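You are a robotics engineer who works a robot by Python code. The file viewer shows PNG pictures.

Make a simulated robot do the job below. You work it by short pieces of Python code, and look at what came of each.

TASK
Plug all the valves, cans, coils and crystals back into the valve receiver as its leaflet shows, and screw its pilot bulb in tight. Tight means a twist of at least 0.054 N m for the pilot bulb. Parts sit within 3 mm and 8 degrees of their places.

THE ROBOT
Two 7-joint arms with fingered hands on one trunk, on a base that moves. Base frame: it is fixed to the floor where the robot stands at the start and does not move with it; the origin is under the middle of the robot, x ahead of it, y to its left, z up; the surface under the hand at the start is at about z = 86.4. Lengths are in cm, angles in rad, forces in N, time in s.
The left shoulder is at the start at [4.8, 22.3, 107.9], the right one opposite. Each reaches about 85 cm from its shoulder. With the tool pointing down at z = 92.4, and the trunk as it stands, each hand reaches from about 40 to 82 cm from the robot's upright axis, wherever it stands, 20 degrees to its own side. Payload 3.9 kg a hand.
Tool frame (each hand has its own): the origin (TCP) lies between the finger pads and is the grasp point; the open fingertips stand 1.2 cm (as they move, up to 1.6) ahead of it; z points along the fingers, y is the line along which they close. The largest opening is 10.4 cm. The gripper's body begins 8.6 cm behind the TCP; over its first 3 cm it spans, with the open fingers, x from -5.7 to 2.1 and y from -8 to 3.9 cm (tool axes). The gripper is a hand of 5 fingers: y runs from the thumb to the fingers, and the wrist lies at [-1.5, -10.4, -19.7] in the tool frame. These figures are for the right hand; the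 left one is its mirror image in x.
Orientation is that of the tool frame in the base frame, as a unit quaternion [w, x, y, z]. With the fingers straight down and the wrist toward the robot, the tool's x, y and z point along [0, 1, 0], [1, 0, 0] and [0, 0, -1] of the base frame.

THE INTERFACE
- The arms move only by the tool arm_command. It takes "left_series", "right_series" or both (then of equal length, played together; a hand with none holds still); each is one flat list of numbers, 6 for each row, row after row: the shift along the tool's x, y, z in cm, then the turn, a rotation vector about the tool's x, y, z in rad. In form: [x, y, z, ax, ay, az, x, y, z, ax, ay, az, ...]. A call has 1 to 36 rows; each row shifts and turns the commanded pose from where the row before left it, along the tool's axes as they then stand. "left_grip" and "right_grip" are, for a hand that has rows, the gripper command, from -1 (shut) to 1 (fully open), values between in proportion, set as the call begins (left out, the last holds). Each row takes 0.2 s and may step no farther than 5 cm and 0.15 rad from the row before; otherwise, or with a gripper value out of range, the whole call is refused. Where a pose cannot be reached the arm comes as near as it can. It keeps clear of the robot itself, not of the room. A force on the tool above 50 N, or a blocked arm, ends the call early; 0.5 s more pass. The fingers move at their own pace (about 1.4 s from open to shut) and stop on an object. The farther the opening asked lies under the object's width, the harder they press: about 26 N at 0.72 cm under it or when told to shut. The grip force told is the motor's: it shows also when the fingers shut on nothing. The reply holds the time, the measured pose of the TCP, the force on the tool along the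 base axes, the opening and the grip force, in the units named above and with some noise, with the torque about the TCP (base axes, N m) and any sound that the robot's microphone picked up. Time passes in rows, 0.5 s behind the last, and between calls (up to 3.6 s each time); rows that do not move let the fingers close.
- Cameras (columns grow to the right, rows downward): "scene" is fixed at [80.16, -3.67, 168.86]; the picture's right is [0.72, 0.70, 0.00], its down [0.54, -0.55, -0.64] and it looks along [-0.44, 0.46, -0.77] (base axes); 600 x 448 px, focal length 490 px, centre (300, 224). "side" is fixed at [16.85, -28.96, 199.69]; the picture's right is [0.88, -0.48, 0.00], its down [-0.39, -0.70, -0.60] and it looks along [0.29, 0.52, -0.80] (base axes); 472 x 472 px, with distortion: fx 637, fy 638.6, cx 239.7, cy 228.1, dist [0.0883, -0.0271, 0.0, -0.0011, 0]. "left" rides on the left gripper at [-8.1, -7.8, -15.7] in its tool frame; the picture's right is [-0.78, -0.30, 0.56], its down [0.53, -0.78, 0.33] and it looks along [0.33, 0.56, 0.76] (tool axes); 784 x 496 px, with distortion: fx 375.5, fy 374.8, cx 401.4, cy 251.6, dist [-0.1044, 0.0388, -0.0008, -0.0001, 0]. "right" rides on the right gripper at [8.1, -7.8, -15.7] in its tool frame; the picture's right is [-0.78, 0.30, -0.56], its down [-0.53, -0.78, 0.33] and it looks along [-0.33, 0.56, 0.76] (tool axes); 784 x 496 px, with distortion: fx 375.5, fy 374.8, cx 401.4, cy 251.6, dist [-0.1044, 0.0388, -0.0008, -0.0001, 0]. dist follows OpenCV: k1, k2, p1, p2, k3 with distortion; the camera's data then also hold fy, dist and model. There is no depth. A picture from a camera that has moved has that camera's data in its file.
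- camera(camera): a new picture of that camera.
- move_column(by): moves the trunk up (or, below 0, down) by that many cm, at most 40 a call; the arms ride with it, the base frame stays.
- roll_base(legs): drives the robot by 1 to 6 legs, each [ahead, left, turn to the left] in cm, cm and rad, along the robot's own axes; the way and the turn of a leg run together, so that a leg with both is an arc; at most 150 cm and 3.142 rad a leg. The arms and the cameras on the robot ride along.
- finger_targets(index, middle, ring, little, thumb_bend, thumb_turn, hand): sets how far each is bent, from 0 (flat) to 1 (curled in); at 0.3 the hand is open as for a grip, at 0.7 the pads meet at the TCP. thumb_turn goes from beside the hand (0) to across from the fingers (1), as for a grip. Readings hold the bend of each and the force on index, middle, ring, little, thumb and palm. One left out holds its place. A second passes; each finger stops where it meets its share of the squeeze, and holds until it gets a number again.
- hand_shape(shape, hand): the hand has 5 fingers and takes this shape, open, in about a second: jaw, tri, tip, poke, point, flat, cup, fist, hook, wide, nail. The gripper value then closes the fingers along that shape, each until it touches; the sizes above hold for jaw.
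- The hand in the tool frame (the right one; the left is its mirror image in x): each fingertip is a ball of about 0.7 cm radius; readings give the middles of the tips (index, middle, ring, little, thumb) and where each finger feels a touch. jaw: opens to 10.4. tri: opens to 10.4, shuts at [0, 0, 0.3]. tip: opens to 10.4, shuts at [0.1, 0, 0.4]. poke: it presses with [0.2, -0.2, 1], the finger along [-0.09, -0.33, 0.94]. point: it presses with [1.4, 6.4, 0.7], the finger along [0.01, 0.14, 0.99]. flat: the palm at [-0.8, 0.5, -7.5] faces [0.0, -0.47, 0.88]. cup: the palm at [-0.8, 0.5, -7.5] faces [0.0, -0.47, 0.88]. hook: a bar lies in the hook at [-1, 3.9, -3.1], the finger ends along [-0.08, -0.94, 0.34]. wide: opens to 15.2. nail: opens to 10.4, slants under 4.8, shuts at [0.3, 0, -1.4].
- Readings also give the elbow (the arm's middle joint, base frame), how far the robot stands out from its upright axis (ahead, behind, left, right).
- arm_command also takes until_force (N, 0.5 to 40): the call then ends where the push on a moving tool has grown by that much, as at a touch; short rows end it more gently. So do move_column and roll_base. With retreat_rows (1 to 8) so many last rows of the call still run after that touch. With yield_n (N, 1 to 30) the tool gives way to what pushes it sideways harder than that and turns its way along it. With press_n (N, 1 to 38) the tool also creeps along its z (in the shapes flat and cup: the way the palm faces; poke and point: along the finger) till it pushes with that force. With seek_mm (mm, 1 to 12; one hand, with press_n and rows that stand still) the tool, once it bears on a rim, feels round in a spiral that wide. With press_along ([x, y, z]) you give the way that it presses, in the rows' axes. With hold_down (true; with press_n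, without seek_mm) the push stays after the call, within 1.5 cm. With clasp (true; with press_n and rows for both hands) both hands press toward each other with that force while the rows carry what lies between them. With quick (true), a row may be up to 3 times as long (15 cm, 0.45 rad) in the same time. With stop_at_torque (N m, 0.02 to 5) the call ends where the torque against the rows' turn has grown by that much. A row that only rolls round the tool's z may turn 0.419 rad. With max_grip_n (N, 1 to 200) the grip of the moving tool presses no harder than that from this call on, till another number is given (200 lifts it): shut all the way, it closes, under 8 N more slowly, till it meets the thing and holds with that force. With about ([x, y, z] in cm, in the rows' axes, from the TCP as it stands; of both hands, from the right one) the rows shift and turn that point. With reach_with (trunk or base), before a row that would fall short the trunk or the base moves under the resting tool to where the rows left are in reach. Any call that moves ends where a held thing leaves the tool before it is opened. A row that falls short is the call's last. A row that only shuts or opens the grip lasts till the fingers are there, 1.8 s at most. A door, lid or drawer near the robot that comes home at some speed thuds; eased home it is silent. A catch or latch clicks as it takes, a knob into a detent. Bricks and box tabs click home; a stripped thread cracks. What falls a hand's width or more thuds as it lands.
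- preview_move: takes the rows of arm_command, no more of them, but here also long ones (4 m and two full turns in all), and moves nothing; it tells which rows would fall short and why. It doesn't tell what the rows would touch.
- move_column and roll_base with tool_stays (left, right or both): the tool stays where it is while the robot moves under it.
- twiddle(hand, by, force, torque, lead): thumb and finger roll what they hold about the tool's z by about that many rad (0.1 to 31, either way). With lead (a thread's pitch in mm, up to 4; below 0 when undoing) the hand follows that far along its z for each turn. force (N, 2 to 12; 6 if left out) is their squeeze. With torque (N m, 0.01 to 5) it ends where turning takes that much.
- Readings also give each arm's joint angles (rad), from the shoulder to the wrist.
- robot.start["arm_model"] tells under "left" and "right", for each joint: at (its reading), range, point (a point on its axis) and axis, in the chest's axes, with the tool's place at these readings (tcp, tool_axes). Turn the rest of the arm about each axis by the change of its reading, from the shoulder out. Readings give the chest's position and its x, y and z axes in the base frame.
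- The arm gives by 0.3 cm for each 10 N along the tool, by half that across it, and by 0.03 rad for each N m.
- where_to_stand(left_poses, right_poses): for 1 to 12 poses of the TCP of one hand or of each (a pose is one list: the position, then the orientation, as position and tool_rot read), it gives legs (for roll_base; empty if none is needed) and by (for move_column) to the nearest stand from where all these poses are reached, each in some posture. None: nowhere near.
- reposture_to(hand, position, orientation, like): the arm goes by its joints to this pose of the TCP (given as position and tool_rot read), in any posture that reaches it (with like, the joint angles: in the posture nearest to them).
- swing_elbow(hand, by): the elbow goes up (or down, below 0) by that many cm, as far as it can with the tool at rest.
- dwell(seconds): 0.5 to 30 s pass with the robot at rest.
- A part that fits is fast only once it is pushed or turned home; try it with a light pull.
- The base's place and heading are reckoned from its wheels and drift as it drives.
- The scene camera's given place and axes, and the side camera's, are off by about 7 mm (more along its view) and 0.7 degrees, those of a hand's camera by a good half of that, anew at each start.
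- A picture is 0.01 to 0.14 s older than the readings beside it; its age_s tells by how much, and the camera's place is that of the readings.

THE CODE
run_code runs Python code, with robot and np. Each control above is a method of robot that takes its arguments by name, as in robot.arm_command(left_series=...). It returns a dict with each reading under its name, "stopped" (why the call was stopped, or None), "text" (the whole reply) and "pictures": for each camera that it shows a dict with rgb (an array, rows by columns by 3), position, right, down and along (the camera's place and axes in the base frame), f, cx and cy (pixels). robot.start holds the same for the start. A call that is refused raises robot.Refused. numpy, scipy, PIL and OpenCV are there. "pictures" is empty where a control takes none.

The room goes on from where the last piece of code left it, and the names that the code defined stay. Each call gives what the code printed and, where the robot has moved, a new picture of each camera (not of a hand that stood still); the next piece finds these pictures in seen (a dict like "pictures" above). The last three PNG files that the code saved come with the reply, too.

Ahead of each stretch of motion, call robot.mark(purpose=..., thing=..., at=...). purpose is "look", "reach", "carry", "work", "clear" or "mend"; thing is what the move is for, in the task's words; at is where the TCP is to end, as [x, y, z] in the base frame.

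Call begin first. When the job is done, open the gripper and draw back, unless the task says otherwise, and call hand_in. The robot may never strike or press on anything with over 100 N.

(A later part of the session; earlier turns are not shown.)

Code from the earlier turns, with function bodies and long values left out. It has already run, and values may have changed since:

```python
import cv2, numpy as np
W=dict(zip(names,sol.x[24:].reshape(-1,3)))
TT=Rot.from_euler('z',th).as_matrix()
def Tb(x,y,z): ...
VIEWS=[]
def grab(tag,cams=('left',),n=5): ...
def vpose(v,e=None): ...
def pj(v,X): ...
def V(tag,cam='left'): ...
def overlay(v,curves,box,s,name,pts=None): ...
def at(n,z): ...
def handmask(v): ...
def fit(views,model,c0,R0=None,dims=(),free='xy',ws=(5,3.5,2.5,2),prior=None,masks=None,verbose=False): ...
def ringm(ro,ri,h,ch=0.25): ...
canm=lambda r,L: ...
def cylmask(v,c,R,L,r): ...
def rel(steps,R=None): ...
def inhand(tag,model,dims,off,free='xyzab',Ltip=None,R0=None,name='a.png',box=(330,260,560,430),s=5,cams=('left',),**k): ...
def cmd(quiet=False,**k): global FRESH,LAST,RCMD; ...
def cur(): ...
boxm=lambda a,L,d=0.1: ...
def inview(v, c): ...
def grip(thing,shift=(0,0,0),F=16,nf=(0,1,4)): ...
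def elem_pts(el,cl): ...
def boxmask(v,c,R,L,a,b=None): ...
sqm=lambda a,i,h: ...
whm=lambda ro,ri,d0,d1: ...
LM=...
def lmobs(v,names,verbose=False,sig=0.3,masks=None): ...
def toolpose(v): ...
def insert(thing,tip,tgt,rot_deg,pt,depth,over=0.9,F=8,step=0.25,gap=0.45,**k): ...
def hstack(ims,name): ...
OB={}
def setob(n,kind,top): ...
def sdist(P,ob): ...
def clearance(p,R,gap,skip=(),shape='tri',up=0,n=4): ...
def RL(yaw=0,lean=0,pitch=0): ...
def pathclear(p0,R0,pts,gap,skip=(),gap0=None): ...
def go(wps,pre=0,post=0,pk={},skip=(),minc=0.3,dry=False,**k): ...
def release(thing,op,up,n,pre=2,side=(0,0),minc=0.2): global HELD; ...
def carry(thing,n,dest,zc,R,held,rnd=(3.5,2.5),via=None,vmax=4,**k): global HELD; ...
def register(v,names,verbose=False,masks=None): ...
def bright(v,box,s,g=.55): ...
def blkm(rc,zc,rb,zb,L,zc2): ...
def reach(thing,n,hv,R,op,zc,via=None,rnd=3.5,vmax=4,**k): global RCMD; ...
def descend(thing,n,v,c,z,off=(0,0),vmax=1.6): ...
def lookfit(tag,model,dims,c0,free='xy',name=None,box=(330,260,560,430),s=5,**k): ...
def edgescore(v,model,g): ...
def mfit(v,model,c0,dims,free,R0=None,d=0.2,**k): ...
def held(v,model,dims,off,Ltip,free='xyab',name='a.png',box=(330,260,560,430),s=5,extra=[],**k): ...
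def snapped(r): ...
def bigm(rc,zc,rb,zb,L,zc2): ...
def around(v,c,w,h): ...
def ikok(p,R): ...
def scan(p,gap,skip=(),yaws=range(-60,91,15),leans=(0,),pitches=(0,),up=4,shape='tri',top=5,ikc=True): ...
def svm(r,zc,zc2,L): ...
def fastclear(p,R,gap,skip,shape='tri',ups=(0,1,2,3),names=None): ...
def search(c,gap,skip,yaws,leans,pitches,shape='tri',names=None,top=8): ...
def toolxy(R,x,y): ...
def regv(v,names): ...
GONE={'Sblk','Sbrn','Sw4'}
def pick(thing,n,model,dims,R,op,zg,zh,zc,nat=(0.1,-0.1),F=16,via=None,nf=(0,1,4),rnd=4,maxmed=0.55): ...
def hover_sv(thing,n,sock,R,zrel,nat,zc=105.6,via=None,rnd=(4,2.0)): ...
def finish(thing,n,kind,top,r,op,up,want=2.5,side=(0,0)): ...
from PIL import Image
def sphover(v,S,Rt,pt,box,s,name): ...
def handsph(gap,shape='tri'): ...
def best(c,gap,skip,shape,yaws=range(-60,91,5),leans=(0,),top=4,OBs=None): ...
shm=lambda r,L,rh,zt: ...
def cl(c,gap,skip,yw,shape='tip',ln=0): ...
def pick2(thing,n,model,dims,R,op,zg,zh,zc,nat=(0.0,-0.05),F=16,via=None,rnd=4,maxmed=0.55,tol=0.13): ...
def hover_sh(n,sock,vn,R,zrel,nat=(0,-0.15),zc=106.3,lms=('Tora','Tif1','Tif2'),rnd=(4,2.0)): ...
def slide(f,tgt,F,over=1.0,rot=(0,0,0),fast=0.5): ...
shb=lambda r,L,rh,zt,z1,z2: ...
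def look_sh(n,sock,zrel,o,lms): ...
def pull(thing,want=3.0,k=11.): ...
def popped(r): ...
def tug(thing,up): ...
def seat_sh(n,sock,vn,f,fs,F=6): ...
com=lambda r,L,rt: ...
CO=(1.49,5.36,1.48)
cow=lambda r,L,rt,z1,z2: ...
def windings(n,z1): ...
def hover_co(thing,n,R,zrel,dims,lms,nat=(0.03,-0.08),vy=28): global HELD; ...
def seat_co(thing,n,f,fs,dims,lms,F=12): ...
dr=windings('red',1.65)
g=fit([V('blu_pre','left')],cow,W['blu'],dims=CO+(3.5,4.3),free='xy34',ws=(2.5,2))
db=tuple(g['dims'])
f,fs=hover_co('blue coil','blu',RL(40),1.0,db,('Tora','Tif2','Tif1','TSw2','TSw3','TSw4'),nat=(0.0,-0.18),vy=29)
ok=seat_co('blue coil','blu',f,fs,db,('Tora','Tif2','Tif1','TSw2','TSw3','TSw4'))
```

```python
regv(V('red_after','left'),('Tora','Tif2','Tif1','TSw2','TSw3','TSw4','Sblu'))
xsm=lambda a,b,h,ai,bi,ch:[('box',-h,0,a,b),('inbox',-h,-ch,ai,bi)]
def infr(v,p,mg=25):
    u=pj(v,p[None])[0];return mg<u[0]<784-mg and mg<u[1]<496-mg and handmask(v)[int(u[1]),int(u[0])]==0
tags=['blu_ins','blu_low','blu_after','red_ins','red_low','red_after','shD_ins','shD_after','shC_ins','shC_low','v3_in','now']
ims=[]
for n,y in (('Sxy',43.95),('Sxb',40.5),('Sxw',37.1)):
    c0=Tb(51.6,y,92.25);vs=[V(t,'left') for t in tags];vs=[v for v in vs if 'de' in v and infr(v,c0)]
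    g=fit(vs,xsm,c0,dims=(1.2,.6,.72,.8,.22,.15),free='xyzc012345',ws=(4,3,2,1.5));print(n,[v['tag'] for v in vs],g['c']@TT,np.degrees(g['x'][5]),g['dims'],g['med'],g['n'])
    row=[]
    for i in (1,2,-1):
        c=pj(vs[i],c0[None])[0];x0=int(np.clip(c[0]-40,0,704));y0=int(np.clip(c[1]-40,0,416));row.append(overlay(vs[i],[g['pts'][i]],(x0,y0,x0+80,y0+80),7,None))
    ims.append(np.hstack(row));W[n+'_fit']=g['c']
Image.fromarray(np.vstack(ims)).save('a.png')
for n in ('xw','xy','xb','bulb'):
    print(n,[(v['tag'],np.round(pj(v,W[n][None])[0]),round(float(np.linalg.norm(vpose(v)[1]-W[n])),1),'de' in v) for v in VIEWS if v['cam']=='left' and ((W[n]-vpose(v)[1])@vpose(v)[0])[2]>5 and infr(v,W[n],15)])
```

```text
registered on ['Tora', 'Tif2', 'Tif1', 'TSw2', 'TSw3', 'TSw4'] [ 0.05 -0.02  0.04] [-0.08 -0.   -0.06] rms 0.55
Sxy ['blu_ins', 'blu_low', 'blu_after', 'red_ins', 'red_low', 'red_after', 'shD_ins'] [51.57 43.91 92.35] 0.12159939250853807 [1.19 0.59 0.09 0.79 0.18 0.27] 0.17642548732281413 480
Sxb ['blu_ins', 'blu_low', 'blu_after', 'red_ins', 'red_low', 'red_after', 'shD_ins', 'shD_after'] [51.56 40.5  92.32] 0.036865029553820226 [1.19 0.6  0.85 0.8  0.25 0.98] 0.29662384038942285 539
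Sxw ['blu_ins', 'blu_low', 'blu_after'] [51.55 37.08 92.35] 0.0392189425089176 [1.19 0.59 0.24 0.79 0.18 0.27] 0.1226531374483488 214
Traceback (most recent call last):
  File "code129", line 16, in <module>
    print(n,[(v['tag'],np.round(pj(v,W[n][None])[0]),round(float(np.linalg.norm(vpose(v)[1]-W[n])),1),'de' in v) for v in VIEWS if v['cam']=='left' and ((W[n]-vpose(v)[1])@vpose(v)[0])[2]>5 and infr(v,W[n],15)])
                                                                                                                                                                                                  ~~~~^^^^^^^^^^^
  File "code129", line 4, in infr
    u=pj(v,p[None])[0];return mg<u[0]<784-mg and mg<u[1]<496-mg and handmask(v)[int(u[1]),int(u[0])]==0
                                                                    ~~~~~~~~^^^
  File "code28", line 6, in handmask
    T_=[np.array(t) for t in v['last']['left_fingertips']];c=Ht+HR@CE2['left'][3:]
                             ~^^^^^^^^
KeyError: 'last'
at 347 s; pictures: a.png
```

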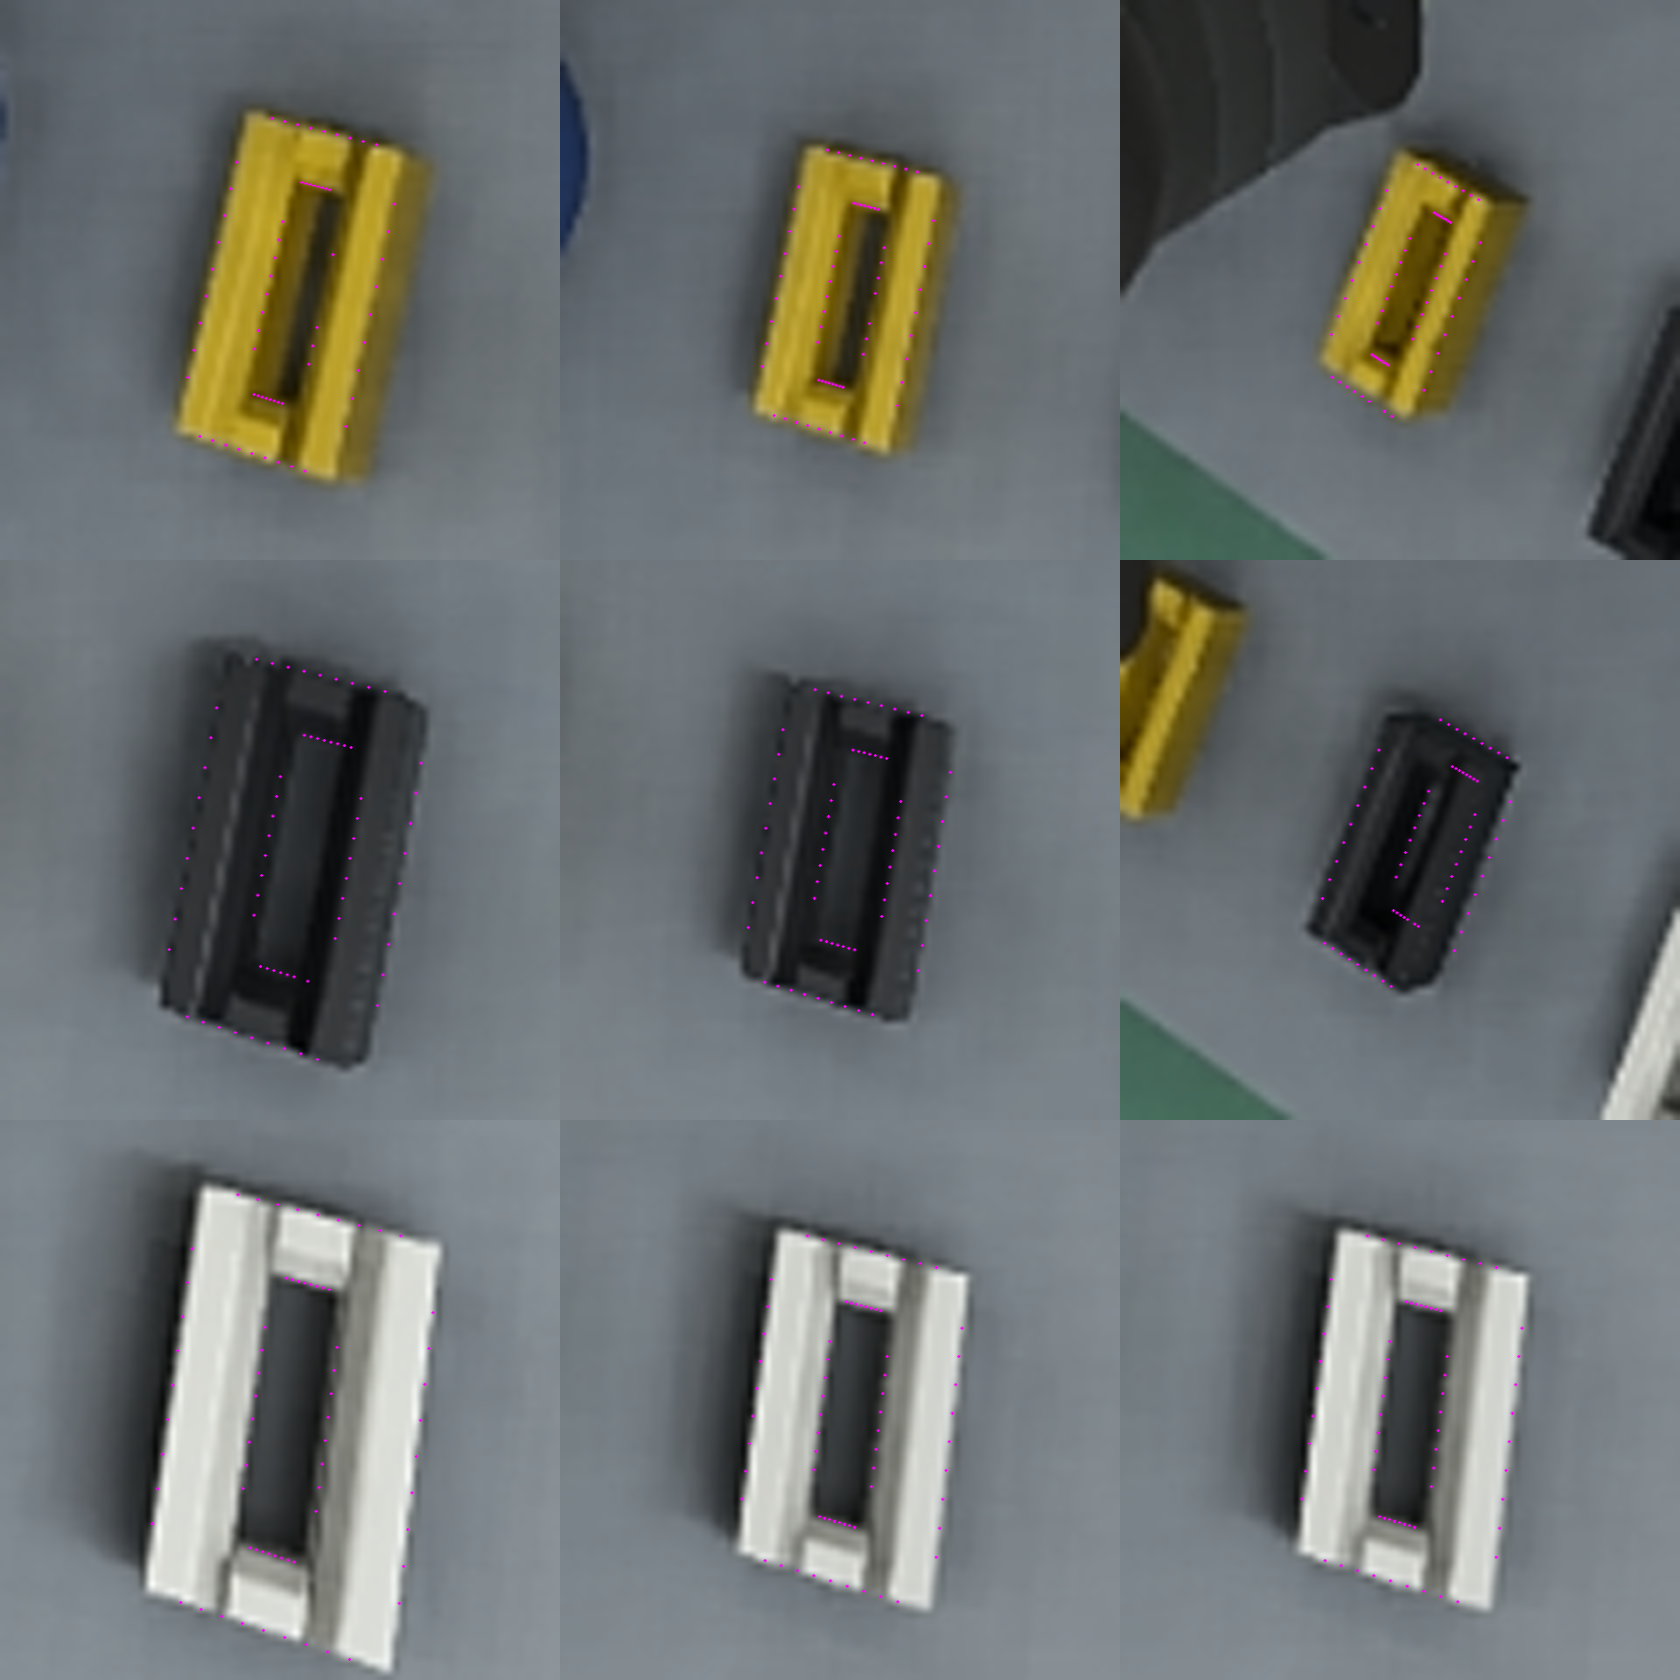

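```python
for n,y in (('Sxy',43.91),('Sxb',40.5),('Sxw',37.09)): W[n]=Tb(51.56,y,92.34)
def seenin(p,mg=20): return sorted([(round(float(np.linalg.norm(vpose(v)[1]-p)),1),v['tag'],'de' in v,i) for i,v in enumerate(VIEWS) if v['cam']=='left' and 'last' in v and ((p-vpose(v)[1])@vpose(v)[0])[2]>5 and np.linalg.norm((((p-vpose(v)[1])@vpose(v)[0])[:2]))/((p-vpose(v)[1])@vpose(v)[0])[2]<1.3 and infr(v,p,mg)])
rows=[]
for n in ('xw','xy','xb','bulb','Sbulb'):
    s=seenin(W[n]-[0,0,1 if n[0]=='x' else 0]);print(n,s[:12]);row=[]
    for d,t,_,i in (s*5)[:5]:
        v=VIEWS[i];c=pj(v,(W[n]-[0,0,1 if n[0]=='x' else 0])[None])[0];x0=int(np.clip(c[0]-40,0,704));y0=int(np.clip(c[1]-40,0,416));row.append(bright(v,(x0,y0,x0+80,y0+80),4.5,.7))
    if row: rows.append(np.hstack(row))
Image.fromarray(np.vstack(rows)).save('a.png')
```

```text
xw [(22.1, 'v1_pre', True, 77), (22.2, 'v1_shut', False, 78), (24.3, 'blk_in2', True, 63), (24.7, 'blk_in', False, 62), (24.9, 'v1_hover', True, 76), (26.8, 'blk_ins', True, 59), (29.4, 'blk_done', True, 64), (40.4, 'after_drive', True, 0), (41.4, 'v1', True, 4)]
xy [(30.9, 'shC_pre', True, 119), (33.7, 'shC_hover', True, 118), (41.4, 'after_drive', True, 0), (41.4, 'v1', True, 4)]
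xb [(17.4, 'v3_held', False, 106), (17.4, 'v3_pre', True, 105), (21.3, 'leaf', False, 104), (21.4, 'v3_hover', True, 103), (23.4, 'v4_pre', True, 97), (23.6, 'v4_held', True, 98), (26.5, 'v4_hover', True, 96), (45.4, 'after_drive', True, 0)]
bulb [(30.2, 'v4_hover', True, 96), (34.5, 'shD_hover', True, 126), (43.5, 'after_drive', True, 0)]
Sbulb [(21.7, 'blk_in2', True, 63), (22.2, 'blk_in', False, 62), (23.9, 'blk_ins', True, 59), (26.7, 'blk_done', True, 64), (30.1, 'blu_hover', True, 140), (37.3, 'after_drive', True, 0), (39.6, 'v1', True, 4), (43.4, 'v4_pre', True, 97), (43.6, 'v4_held', True, 98), (45.0, 'v4_hover', True, 96)]
at 347 s; pictures: a.png
```

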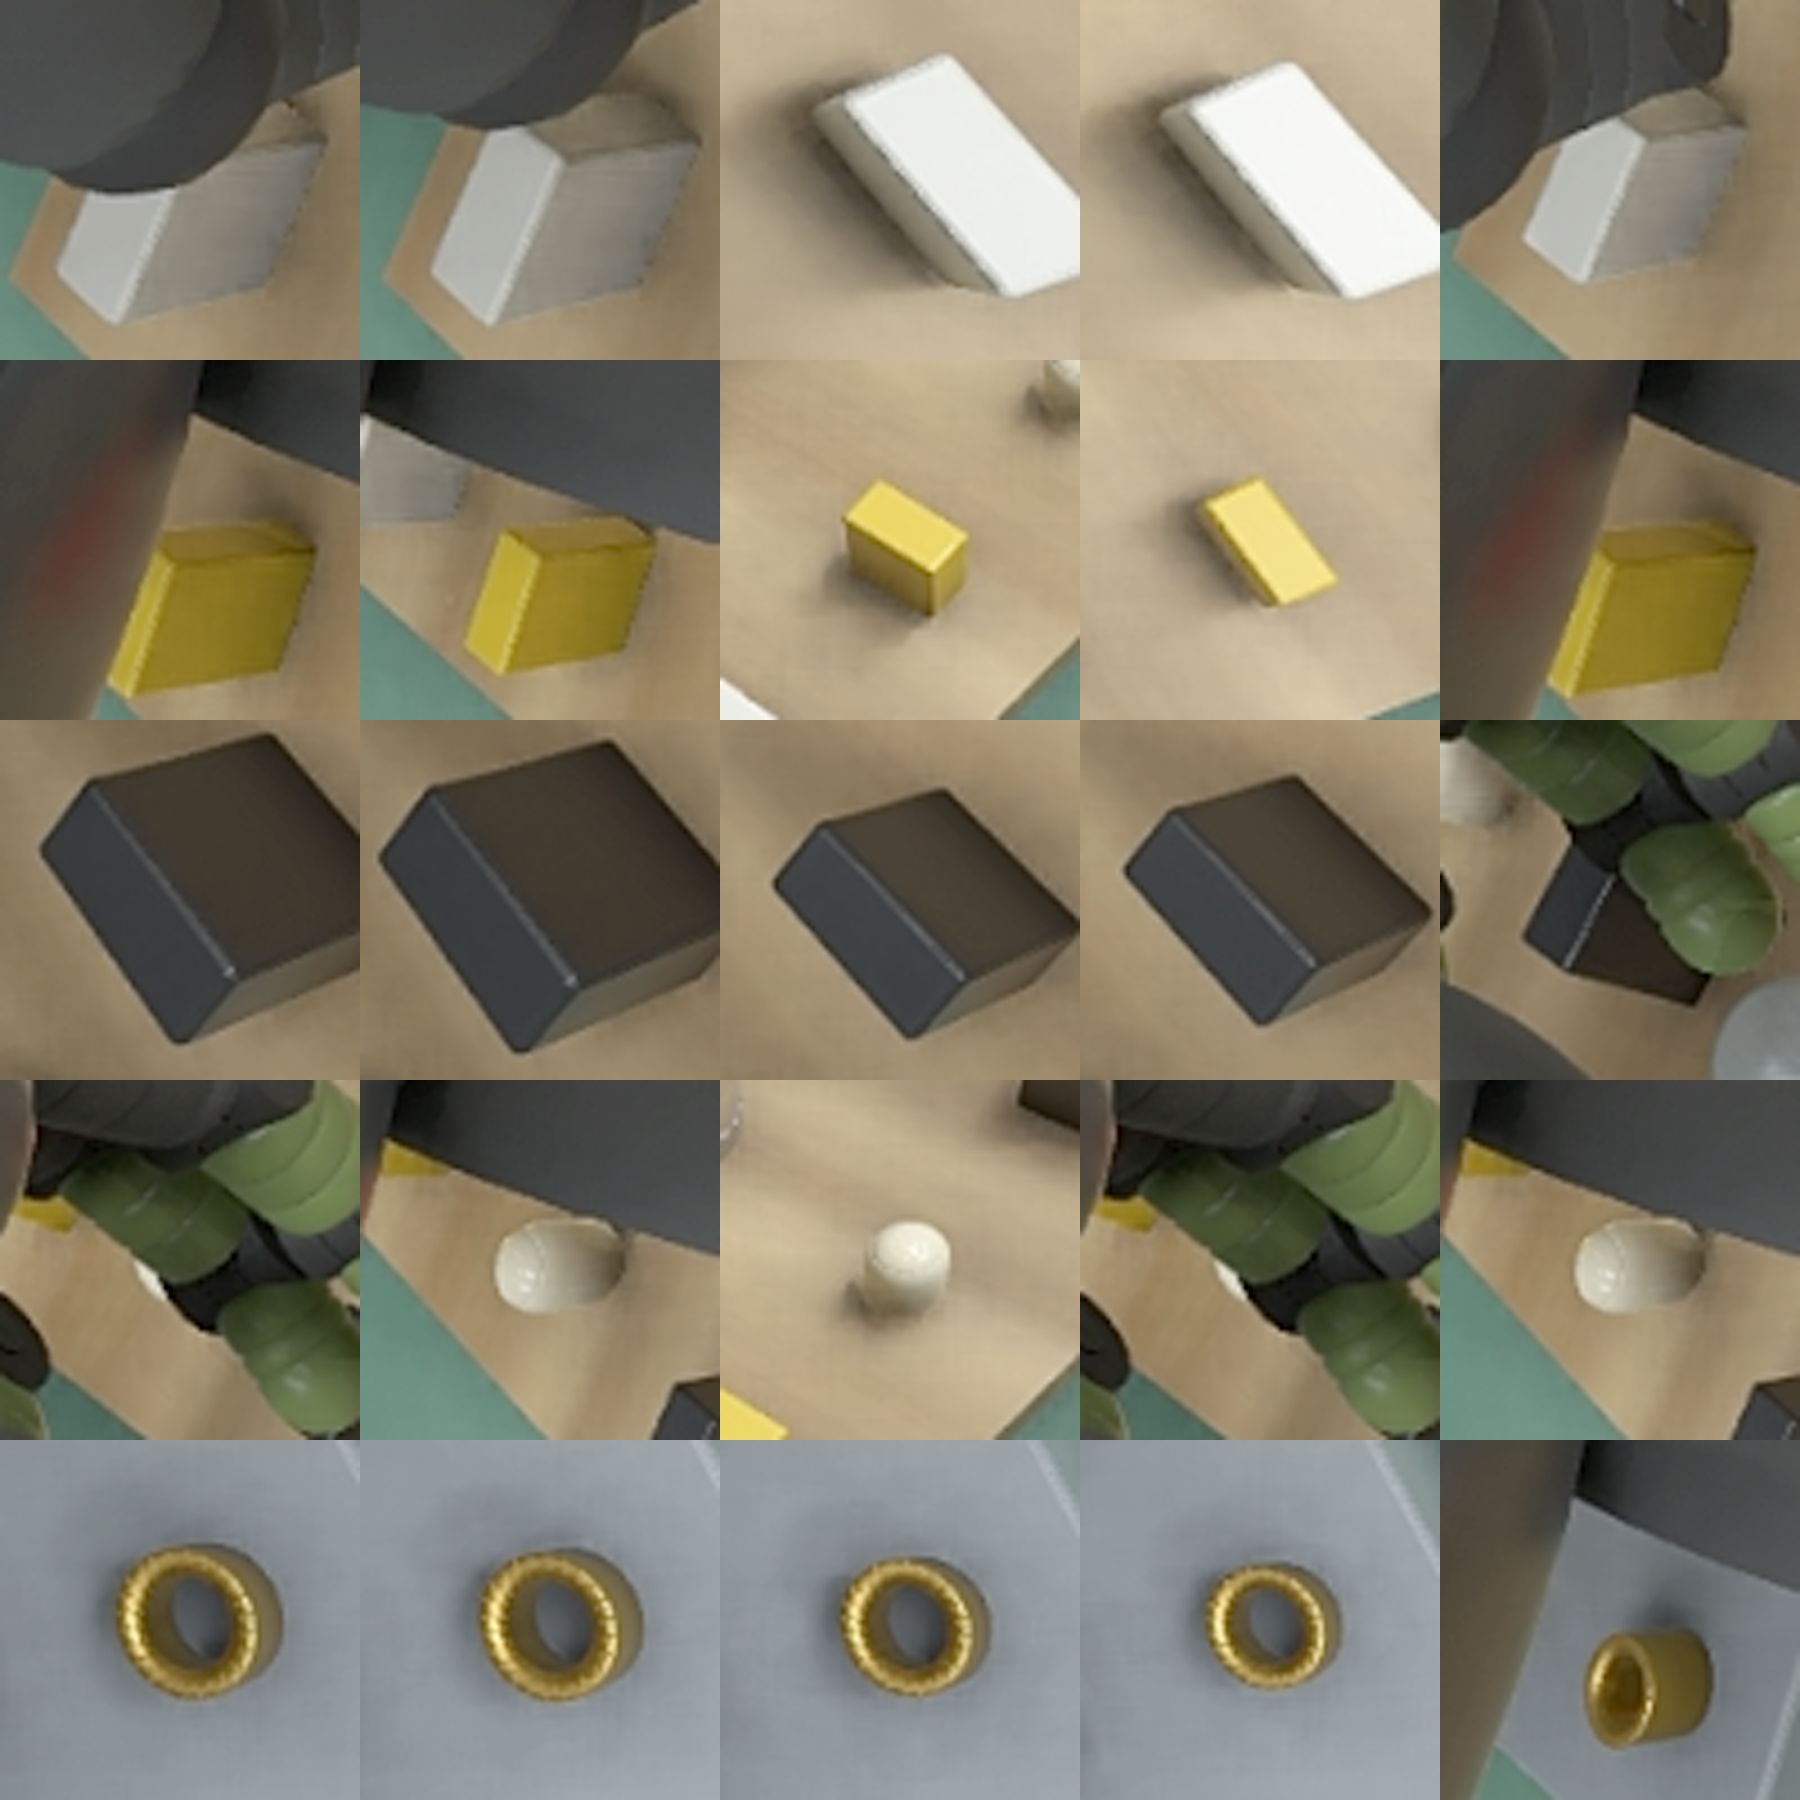

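```python
xm=lambda a,b,h:[('box',-h,0,a,b,True)]
ims=[]
g=fit([V(t,'left') for t in ('v3_pre','v3_hover','v4_hover','after_drive')],xm,Tb(49.5,7.1,90.2),dims=(1.1,.5,2.7),free='xyzc012',ws=(5,3.5,2.5,2));print('xb',g['c']@TT,np.degrees(g['x'][5]),g['dims'],g['med'])
XD=tuple(g['dims']);W['xb']=g['c'];zt=g['c'][2]
v=V('v3_pre','left');ims.append(overlay(v,[g['pts'][0]],(460,396,560,496),6,None))
g=fit([V(t,'left') for t in ('shC_pre','shC_hover','after_drive','v1')],xm,Tb(49.5,17.5,zt),dims=XD,free='xyzc',ws=(4,3,2));print('xy',g['c']@TT,np.degrees(g['x'][5]),g['med']);W['xy']=g['c']
v=V('shC_hover','left');c=pj(v,g['c'][None])[0];x0=int(c[0]-30);y0=int(min(c[1]-50,396));ims.append(overlay(v,[g['pts'][1]],(x0,y0,x0+100,y0+100),6,None))
g=fit([V(t,'left') for t in ('v1_hover','blk_in2','blk_ins','after_drive')],xm,Tb(49.5,22.7,zt),dims=XD,free='xyzc',ws=(4,3,2));print('xw',g['c']@TT,np.degrees(g['x'][5]),g['med']);W['xw']=g['c']
v=V('v1_hover','left');c=pj(v,g['c'][None])[0];x0=int(c[0]-30);y0=int(min(c[1]-50,396));ims.append(overlay(v,[g['pts'][0]],(x0,y0,x0+100,y0+100),6,None))
hstack(ims,'a.png')
for n in ('xy','xb','xw'):
    for gap in (3.2,):
        print(n);search(at('S'+n,94.1),gap,(),(-20,-10,0,10,20),(0,10,15,20,25,30,35,40),(0,),shape='tip',top=6)
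    for ln in (0,10,20,30,40): print('    yaw0 lean',ln,fastclear(at('S'+n,94.1)-RL(0,ln)@[0,0,.35],RL(0,ln),3.2,(),'tip',ups=(0,1,2,3,4,5)))
```

```text
xb [49.53  7.08 90.4 ] 0.30712740978953473 [1.04 0.51 2.79] 0.2533302213209788
xy [49.52 17.48 90.34] 0.6463817744462175 0.22647135269769259
xw [49.54 22.67 90.34] 0.8279832509026895 0.2946103429549434
xy
    ((1.48, 'shD', 'index'), -20, 40, 0) (0.0, 'j4 0.42')
    ((1.45, 'shD', 'index'), -20, 35, 0) (0.0, 'j4 0.44')
    ((1.42, 'shD', 'index'), -20, 30, 0) (0.0, 'j4 0.47')
    ((1.16, 'blu', 'little'), -20, 25, 0) (0.0, 'j4 0.50')
    ((1.09, 'shD', 'index'), -10, 40, 0) (0.0, 'j4 0.46')
    ((1.04, 'shD', 'index'), -10, 35, 0) (0.0, 'j4 0.47')
    yaw0 lean 0 (-0.65, 'blu', 'little')
    yaw0 lean 10 (0.06, 'blu', 'little')
    yaw0 lean 20 (0.39, 'shD', 'index')
    yaw0 lean 30 (0.4, 'shD', 'index')
    yaw0 lean 40 (0.5, 'shD', 'index')
xb
    ((1.23, 'shD', 'middle'), 0, 10, 0) (0.0, 'j4 0.54')
    ((1.2, 'blk', 'index'), 0, 15, 0) (0.0, 'j4 0.52')
    ((1.15, 'shD', 'ring'), -10, 10, 0) (0.0, 'j4 0.55')
    ((1.09, 'shD', 'middle'), -10, 0, 0) (0.0, 'j4 0.62')
    ((1.17, 'blk', 'index'), -20, 20, 0) (0.0, 'j4 0.50')
    ((1.15, 'blk', 'index'), -10, 15, 0) (0.0, 'j4 0.52')
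    yaw0 lean 0 (0.98, 'shD', 'index')
    yaw0 lean 10 (1.23, 'shD', 'middle')
    yaw0 lean 20 (0.75, 'blk', 'index')
    yaw0 lean 30 (0.06, 'blk', 'index')
    yaw0 lean 40 (-0.23, 'blk', 'index')
xw
    ((0.66, 'blk', 'index'), 20, 0, 0) (0.0, 'j4 0.51')
    ((0.22, 'blk', 'index'), 10, 0, 0) (0.0, 'j4 0.51')
    ((0.33, 'blk', 'index'), -20, 35, 0) (0.0, 'j4 0.40')
    ((0.35, 'blk', 'index'), -20, 40, 0) (0.0, 'j4 0.38')
    ((0.28, 'blk', 'index'), -20, 25, 0) (0.0, 'j4 0.44')
    ((0.3, 'blk', 'index'), -20, 30, 0) (0.0, 'j4 0.42')
    yaw0 lean 0 (-0.1, 'blk', 'index')
    yaw0 lean 10 (-0.42, 'blk', 'index')
    yaw0 lean 20 (-0.55, 'blk', 'index')
    yaw0 lean 30 (-0.47, 'blk', 'index')
    yaw0 lean 40 (-0.34, 'blk', 'index')
at 347 s; pictures: a.png
```

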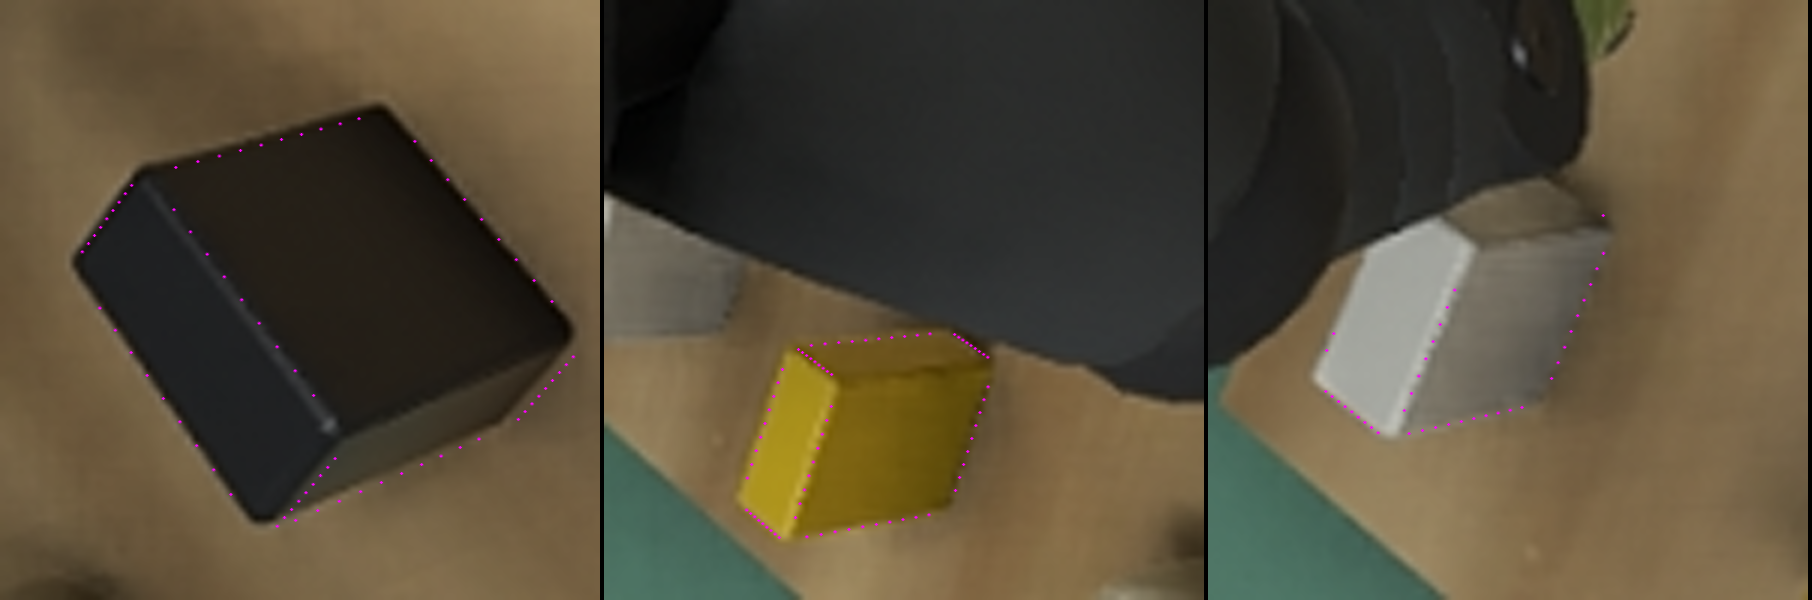

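```python
XD=(1.0,0.5,2.76)
for n,y in (('xy',17.48),('xb',7.08),('xw',22.68)): W[n]=Tb(49.53,y,90.36);setob(n,(1.0,.5,2.9),W[n])
OB0=dict(OB)
def tab(c,gap,skip,yaws,leans,ups=(0,1,2,3,4,5),pi=0):
    for yw in yaws:
        out=[]
        for ln in leans:
            R=RL(yw,ln,pi);b=fastclear(c-R@[0,0,.35],R,gap,skip,'tip',ups=ups);out.append('%d:%.2f %s/%s'%(ln,b[0],b[1],b[2][:3]))
        print('    yaw',yw,' | '.join(out))
for n,leans in (('xy',(10,15,20,25,30,40,50,60)),('xb',(-10,-5,0,5,10,15,20)),('xw',(-35,-30,-25,-20,-15,-10,0))):
    print(n,'pick');tab(at(n,89.5),3.0,(n,),(0,),leans);OB.pop(n)
    print(n,'place');tab(at('S'+n,94.25),2.6,(n,),(-10,-5,0,5,10),leans);setob(n,(1.0,.5,3.6),at('S'+n,95.12))
OB.clear();OB.update(OB0)
print('yellow, yaw 90');tab(at('Sxy',94.25),1.7,(),(90,),(-60,-50,-40,-30,-20,0))
```

```text
xy pick
    yaw 0 10:1.40 board/thu | 15:1.40 board/thu | 20:1.40 board/thu | 25:1.40 board/thu | 30:1.40 board/thu | 40:1.40 board/thu | 50:1.40 board/thu | 60:1.40 board/thu
xy place
    yaw -10 10:0.24 blu/lit | 15:0.55 blu/lit | 20:0.90 blu/lit | 25:1.07 shD/ind | 30:1.17 shD/ind | 40:1.30 shD/ind | 50:0.97 blk/mid | 60:0.55 blk/mid
    yaw -5 10:0.22 blu/lit | 15:0.54 blu/lit | 20:0.76 shD/ind | 25:0.80 shD/ind | 30:0.87 shD/ind | 40:1.01 shD/ind | 50:0.78 blk/mid | 60:0.15 blk/mid
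    yaw 0 10:0.21 blu/lit | 15:0.52 blu/lit | 20:0.59 shD/ind | 25:0.58 shD/ind | 30:0.59 shD/ind | 40:0.69 shD/ind | 50:0.54 blk/ind | 60:-0.06 blk/mid
    yaw 5 10:0.19 blu/lit | 15:0.51 blu/lit | 20:0.47 shD/ind | 25:0.40 shD/ind | 30:0.37 shD/ind | 40:0.37 shD/ind | 50:0.32 blk/ind | 60:-0.16 blk/ind
    yaw 10 10:0.17 blu/rin | 15:0.50 blu/lit | 20:0.43 shD/ind | 25:0.30 shD/ind | 30:0.18 shD/ind | 40:0.11 shD/ind | 50:0.10 shD/ind | 60:-0.35 blk/pal
xb pick
    yaw 0 -10:1.40 board/thu | -5:1.40 board/thu | 0:1.40 board/thu | 5:1.40 board/thu | 10:1.40 board/thu | 15:1.40 board/thu | 20:1.40 board/thu
xb place
    yaw -10 -10:0.87 shD/mid | -5:0.97 shD/mid | 0:1.11 shD/mid | 5:1.14 shD/rin | 10:1.17 shD/rin | 15:1.24 shD/rin | 20:1.00 blk/ind
    yaw -5 -10:0.93 blu/lit | -5:1.00 shD/mid | 0:1.08 shD/mid | 5:1.20 shD/mid | 10:1.33 shD/mid | 15:1.26 blk/ind | 20:0.89 blk/ind
    yaw 0 -10:0.82 blu/lit | -5:1.01 shD/ind | 0:1.10 shD/mid | 5:1.16 shD/mid | 10:1.25 shD/mid | 15:1.30 blk/ind | 20:0.85 blk/ind
    yaw 5 -10:0.53 blu/lit | -5:0.88 shD/ind | 0:0.99 shD/ind | 5:1.12 shD/ind | 10:1.20 shD/mid | 15:1.27 shD/mid | 20:0.90 blk/ind
    yaw 10 -10:0.27 blu/lit | -5:0.72 blu/lit | 0:0.84 shD/ind | 5:0.92 shD/ind | 10:1.02 shD/ind | 15:1.16 shD/ind | 20:1.02 blk/ind
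xw pick
    yaw 0 -35:-0.25 chassis/lit | -30:0.18 chassis/lit | -25:0.71 chassis/lit | -20:1.14 chassis/lit | -15:1.40 board/thu | -10:1.40 board/thu | 0:1.40 board/thu
xw place
    yaw -10 -35:-0.37 xb/rin | -30:-0.05 xb/rin | -25:0.30 xb/rin | -20:0.52 blk/ind | -15:0.32 blk/ind | -10:0.16 blk/ind | 0:-0.05 blk/ind
    yaw -5 -35:-0.35 xb/rin | -30:-0.05 xb/rin | -25:0.29 xb/rin | -20:0.62 xb/rin | -15:0.53 blk/ind | -10:0.31 blk/ind | 0:-0.03 blk/ind
    yaw 0 -35:-0.41 xy/lit | -30:-0.11 xy/lit | -25:0.28 xb/rin | -20:0.62 xb/rin | -15:0.77 blk/ind | -10:0.51 blk/ind | 0:0.03 blk/ind
    yaw 5 -35:-0.57 xy/lit | -30:-0.27 xy/lit | -25:0.20 xy/lit | -20:0.60 xb/rin | -15:0.92 xb/rin | -10:0.74 blk/ind | 0:0.15 blk/ind
    yaw 10 -35:-0.78 xy/lit | -30:-0.43 xy/lit | -25:0.09 xy/lit | -20:0.60 xb/rin | -15:0.92 xb/rin | -10:1.00 blk/ind | 0:0.32 blk/ind
yellow, yaw 90
    yaw 90 -60:0.12 blu/ind | -50:0.04 blu/ind | -40:-0.04 blu/ind | -30:-0.19 blu/ind | -20:-0.55 blu/ind | 0:-0.73 blu/ind
at 347 s; pictures: none, as the robot has not moved
```

```python
bsm=lambda ro,ri,h:[('c',-0.05,ro,'far'),('c',-h,ro,'near'),('c',-h,ri,'far'),('c',-.15,ri,'near')]
vs=[V(t,'left') for t in ('blk_in2','blk_ins','blk_done','blu_hover')]
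g=fit(vs,bsm,Tb(51.17,32.72,92.6),dims=(.82,.5,1.1),free='xyz012',ws=(3,2.5,2));print(g['c']@TT,g['dims'],g['med'])
ims=[]
for i in (0,2,3):
    c=pj(vs[i],g['c'][None])[0];x0=int(np.clip(c[0]-30,0,724));y0=int(np.clip(c[1]-30,0,436));ims.append(overlay(vs[i],[g['pts'][i]],(x0,y0,x0+60,y0+60),9,None))
hstack(ims,'a.png');BS=tuple(g['dims']);W['Sbulb']=g['c'];LM['Sbulb']=(bsm,BS)
setob('Sbulb',(.8,.8,1.1),W['Sbulb'])
xs2=lambda:[('box',-.82,0,1.19,.595),('inbox',-.82,-.27,.79,.18)]
for n in ('Sxy','Sxb','Sxw'): LM[n]=(xs2,())
for n in ('xy','xb','xw'): LM[n]=(xm,XD)
BOARD=['xy','xb','xw']
for ln in (-20,-22,-24):
    R=RL(0,ln);print(ln,fastclear(at('xw',89.5)-R@[0,0,.35],R,3.0,('xw',),'tip'),fastclear(at('Sxw',94.25)-R@[0,0,.35],R,2.6,(),'tip',ups=(0,1,2,3,4,5)),ikok(at('xw',89.8),R),ikok(at('Sxw',94.5),R))
```

```text
[51.14 32.57 92.9 ] [0.73 0.58 1.32] 0.35382318554294023
-20 (1.14, 'chassis', 'little') (1.0, 'blk', 'index') (0.0, 'j4 0.46') (0.0, 'j4 0.63')
-22 (0.96, 'chassis', 'little') (1.03, 'blk', 'index') (0.0, 'j4 0.46') (0.0, 'j4 0.65')
-24 (0.79, 'chassis', 'little') (1.06, 'blk', 'index') (0.0, 'j4 0.47') (0.0, 'j4 0.66')
at 347 s; pictures: a.png
```

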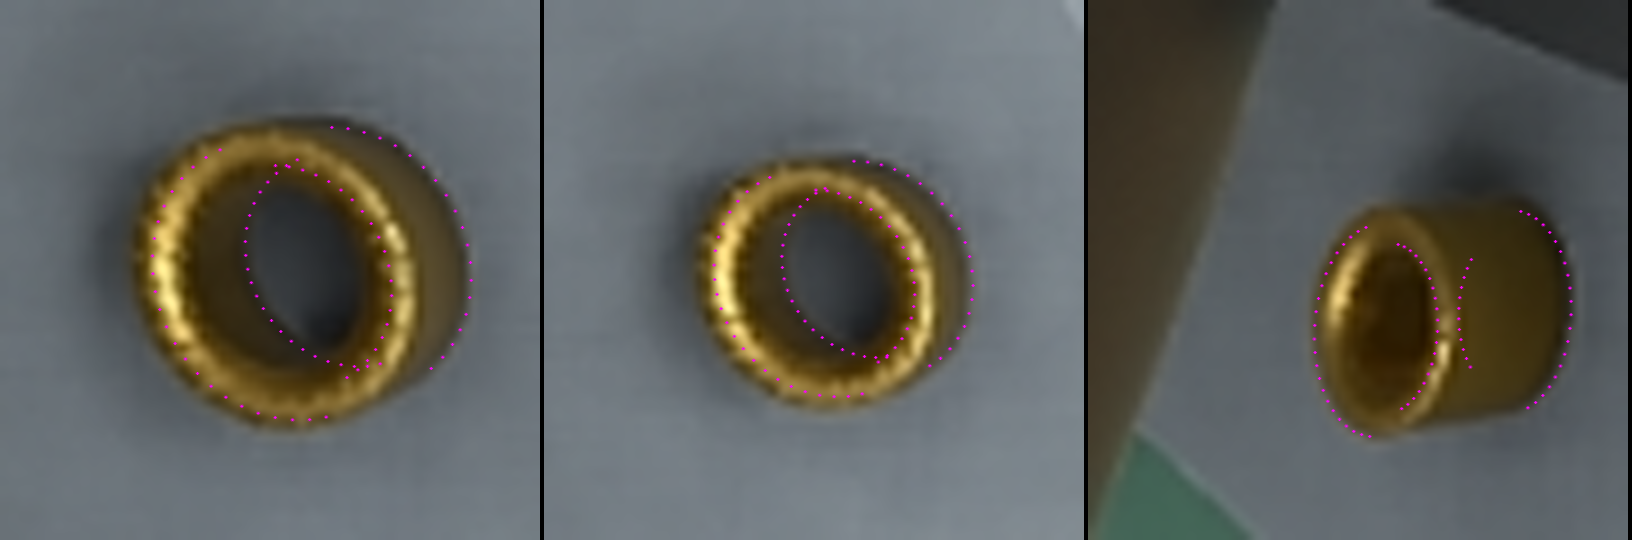

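```python
def chroma(v,gain=350):
    q=dict(v);im=v['rgb'].astype(np.float32);c=(im[...,0]-im[...,2])/(im.sum(2)+30)
    q['rgb']=np.repeat(np.clip(110+gain*np.minimum(c,0.15),0,255)[...,None],3,2).astype(np.uint8);return q
bsm=lambda ro,ri,h,ch:[('c',-0.08,ro,'far'),('s',-.2,-h+.15,ro,ro),('c',-h,ro,'near'),('c',-h,ri,'far'),('c',-ch,ri,'near')]
vs=[V(t,'left') for t in ('blk_in2','blk_ins','blk_done','blu_hover')]
g=fit([chroma(v) for v in vs],bsm,Tb(51.15,32.62,92.75),dims=(.8,.52,1.23,.2),free='xyz0123',ws=(3,2.5,2));print(g['c']@TT,g['dims'],g['med'])
ims=[]
for i in (0,2,3):
    c=pj(vs[i],g['c'][None])[0];x0=int(np.clip(c[0]-30,0,724));y0=int(np.clip(c[1]-30,0,436));ims.append(overlay(vs[i],[g['pts'][i]],(x0,y0,x0+60,y0+60),9,None))
hstack(ims,'a.png');BS=tuple(g['dims']);W['Sbulb']=g['c'];LM.pop('Sbulb');setob('Sbulb',(.8,.8,1.3),W['Sbulb'])
R=RL(0,-21);nat=(-0.03,-0.02);off=R@np.array([nat[0],nat[1],.35]);OFF=-(off@TT)
reach('white crystal','xw',at('xw',93.0)+Tb(OFF[0],OFF[1],0),R,3.1,100.0,via=[(Tb(50.8,38,102.6),RL(22,-9))],rnd=[5,4.5])
v=grab('xw_hover',n=10)['left'];regv(v,BOARD)
g,sc=mfit(v,xm,W['xw'],XD,'xyc',d=0.1);print('seen',(g['c']-W['xw'])@TT,np.degrees(g['x'][5]),'med %.2f'%g['med'],sc[:3])
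overlay(v,g['pts'],(330,260,560,430),4,'c.png');
```

```text
[51.15 32.57 92.89] [0.74 0.59 1.29 0.12] 0.41740593765191125
clearance [(1.89, 'xw', 'thumb', 11), (2.97, 'blk', 'index', 5), (3.01, 'blu', 'index', 0), (3.02, 'chassis', 'little', 11)]
t 350.3 stopped None T [49.71 23.01 92.92] tilt [-21.    -0.08   0.27] F [-0.98 -0.13  0.  ] M [ 0.03 -0.01 -0.01] gap 2.94 grip 0.1 [0.1, 0.0, 0.1, 0.0, 0.1, 0.0]
   tips [0.0, 2.23, 0.46] [0.96, -0.42, -4.7] [0.03, -2.21, 0.28] q [1.415, 1.126, -1.62, 2.07, 0.867, -0.86, 1.408]
   rows 12 err [ 0.09  0.2  -0.14]
registered on ['xy', 'xw'] [ 0.02  0.   -0.04] [ 0.01 -0.08 -0.06] rms 0.64
seen [ 0.01 -0.01  0.  ] -0.6912063747769861 med 0.12 [np.float32(10.0), np.float32(10.0), np.float32(10.0)]
at 350 s; pictures: scene, left, side, a.png, c.png
```

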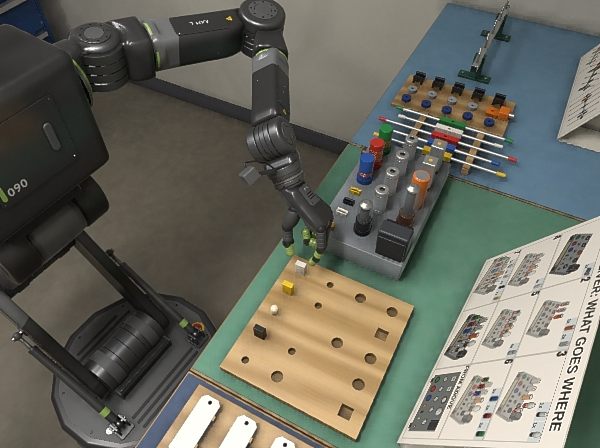

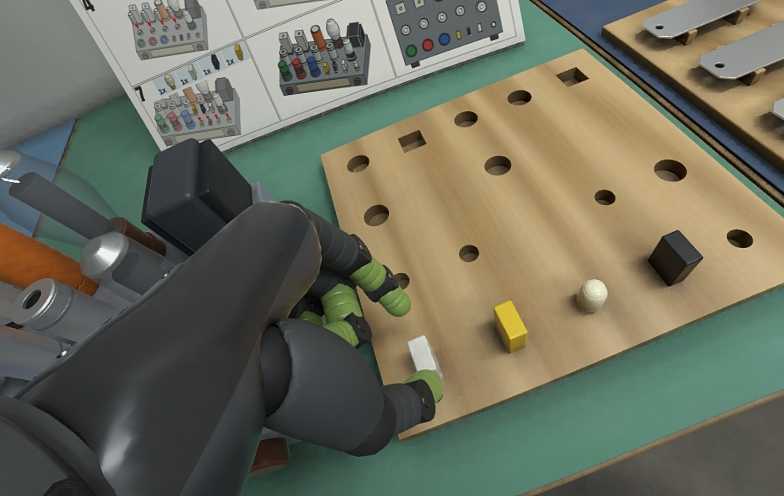

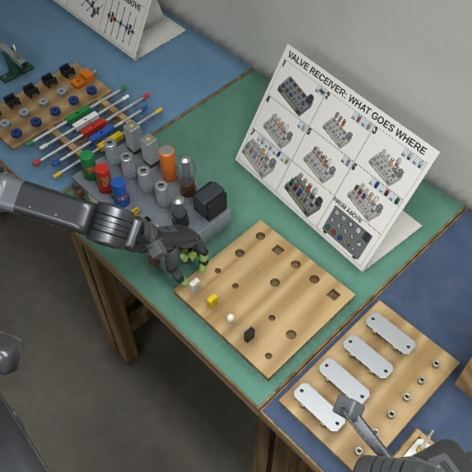

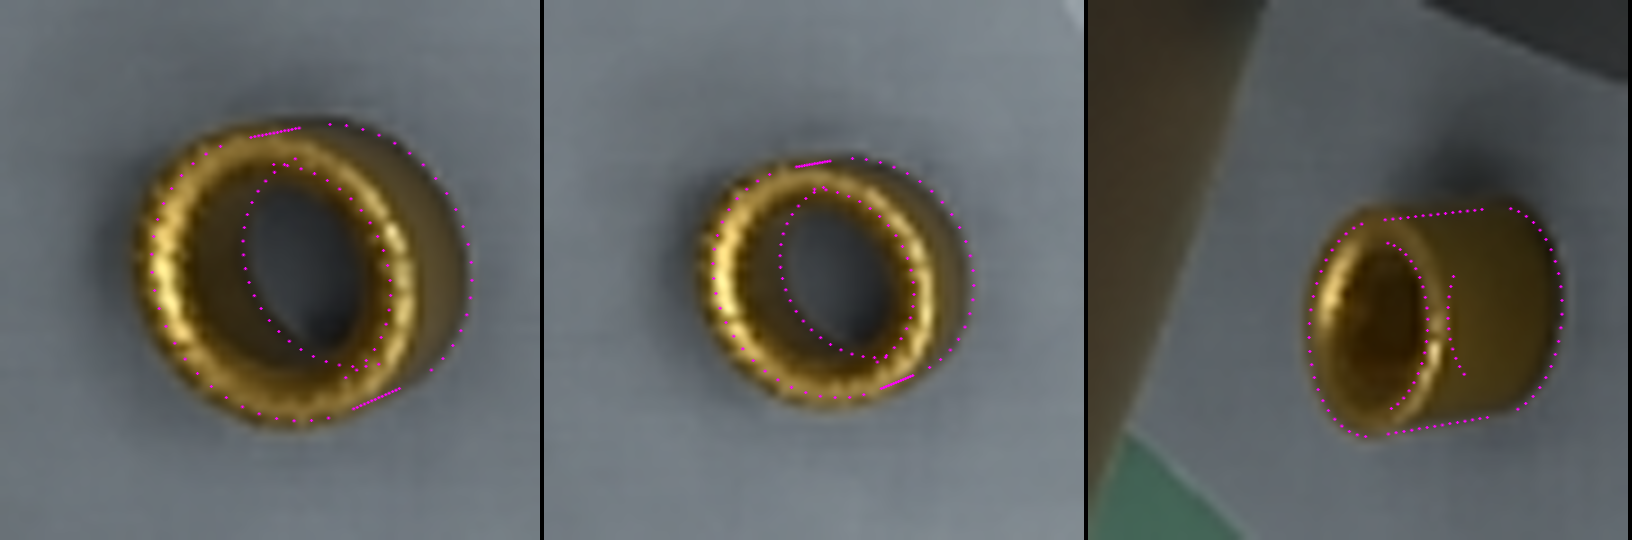

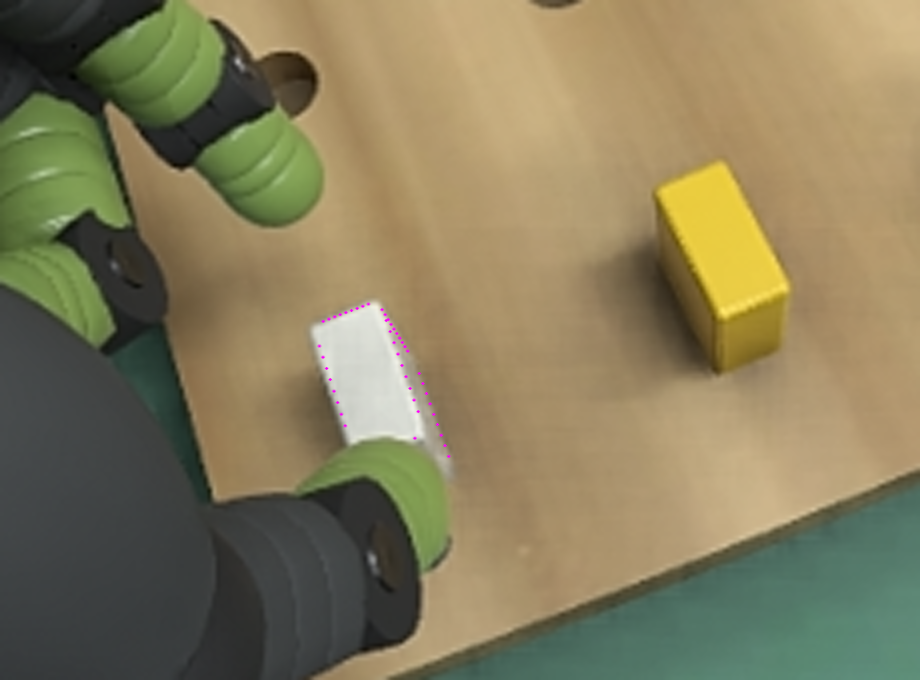

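```python
descend('white crystal','xw',v,g['c'],89.5+OFF[2],off=OFF[:2],vmax=1.4)
v=grab('xw_pre',n=10)['left'];regv(v,BOARD)
g,sc=mfit(v,xm,W['xw'],XD,'xy',d=0.1);rl=(g['c']-toolpose(v)[1])@TT
gb=fit([v],xm,g['c'],dims=XD,free='xyac',ws=(2.5,2));print('rel',rl,'med %.2f'%g['med'],'bias',np.degrees(gb['x'][3:6]))
overlay(v,g['pts'],(350,280,480,410),7,'b.png')
sh=(rl+OFF)*[1,1,0];print('shift',sh)
```

```text
clearance [(1.0, 'chassis', 'little', 2), (1.35, 'board', 'thumb', 2), (1.46, 'xw', 'middle', 2), (1.73, 'Sbulb', 'little', 2)]
t 351.3 stopped None T [49.61 22.84 89.92] tilt [-21.    -0.08   0.27] F [ 0.64 -0.29 -0.7 ] M [ 0.04 -0.    0.01] gap 2.94 grip 0.0 [0.1, 0.0, 0.1, 0.1, 0.1, 0.0]
   tips [0.0, 2.23, 0.46] [0.96, -0.42, -4.7] [0.03, -2.21, 0.28] q [1.339, 1.105, -1.63, 2.042, 0.773, -0.819, 1.452]
   rows 3 err [-0.04 -0.06  0.09]
registered on ['xy'] [ 0.   -0.03  0.  ] [-0.12 -0.    0.02] rms 0.09
rel [-0.02 -0.18  0.52] med 0.42 bias [-0.09  0.   -4.54]
shift [-0.   -0.03  0.  ]
at 351 s; pictures: scene, left, side, b.png
```

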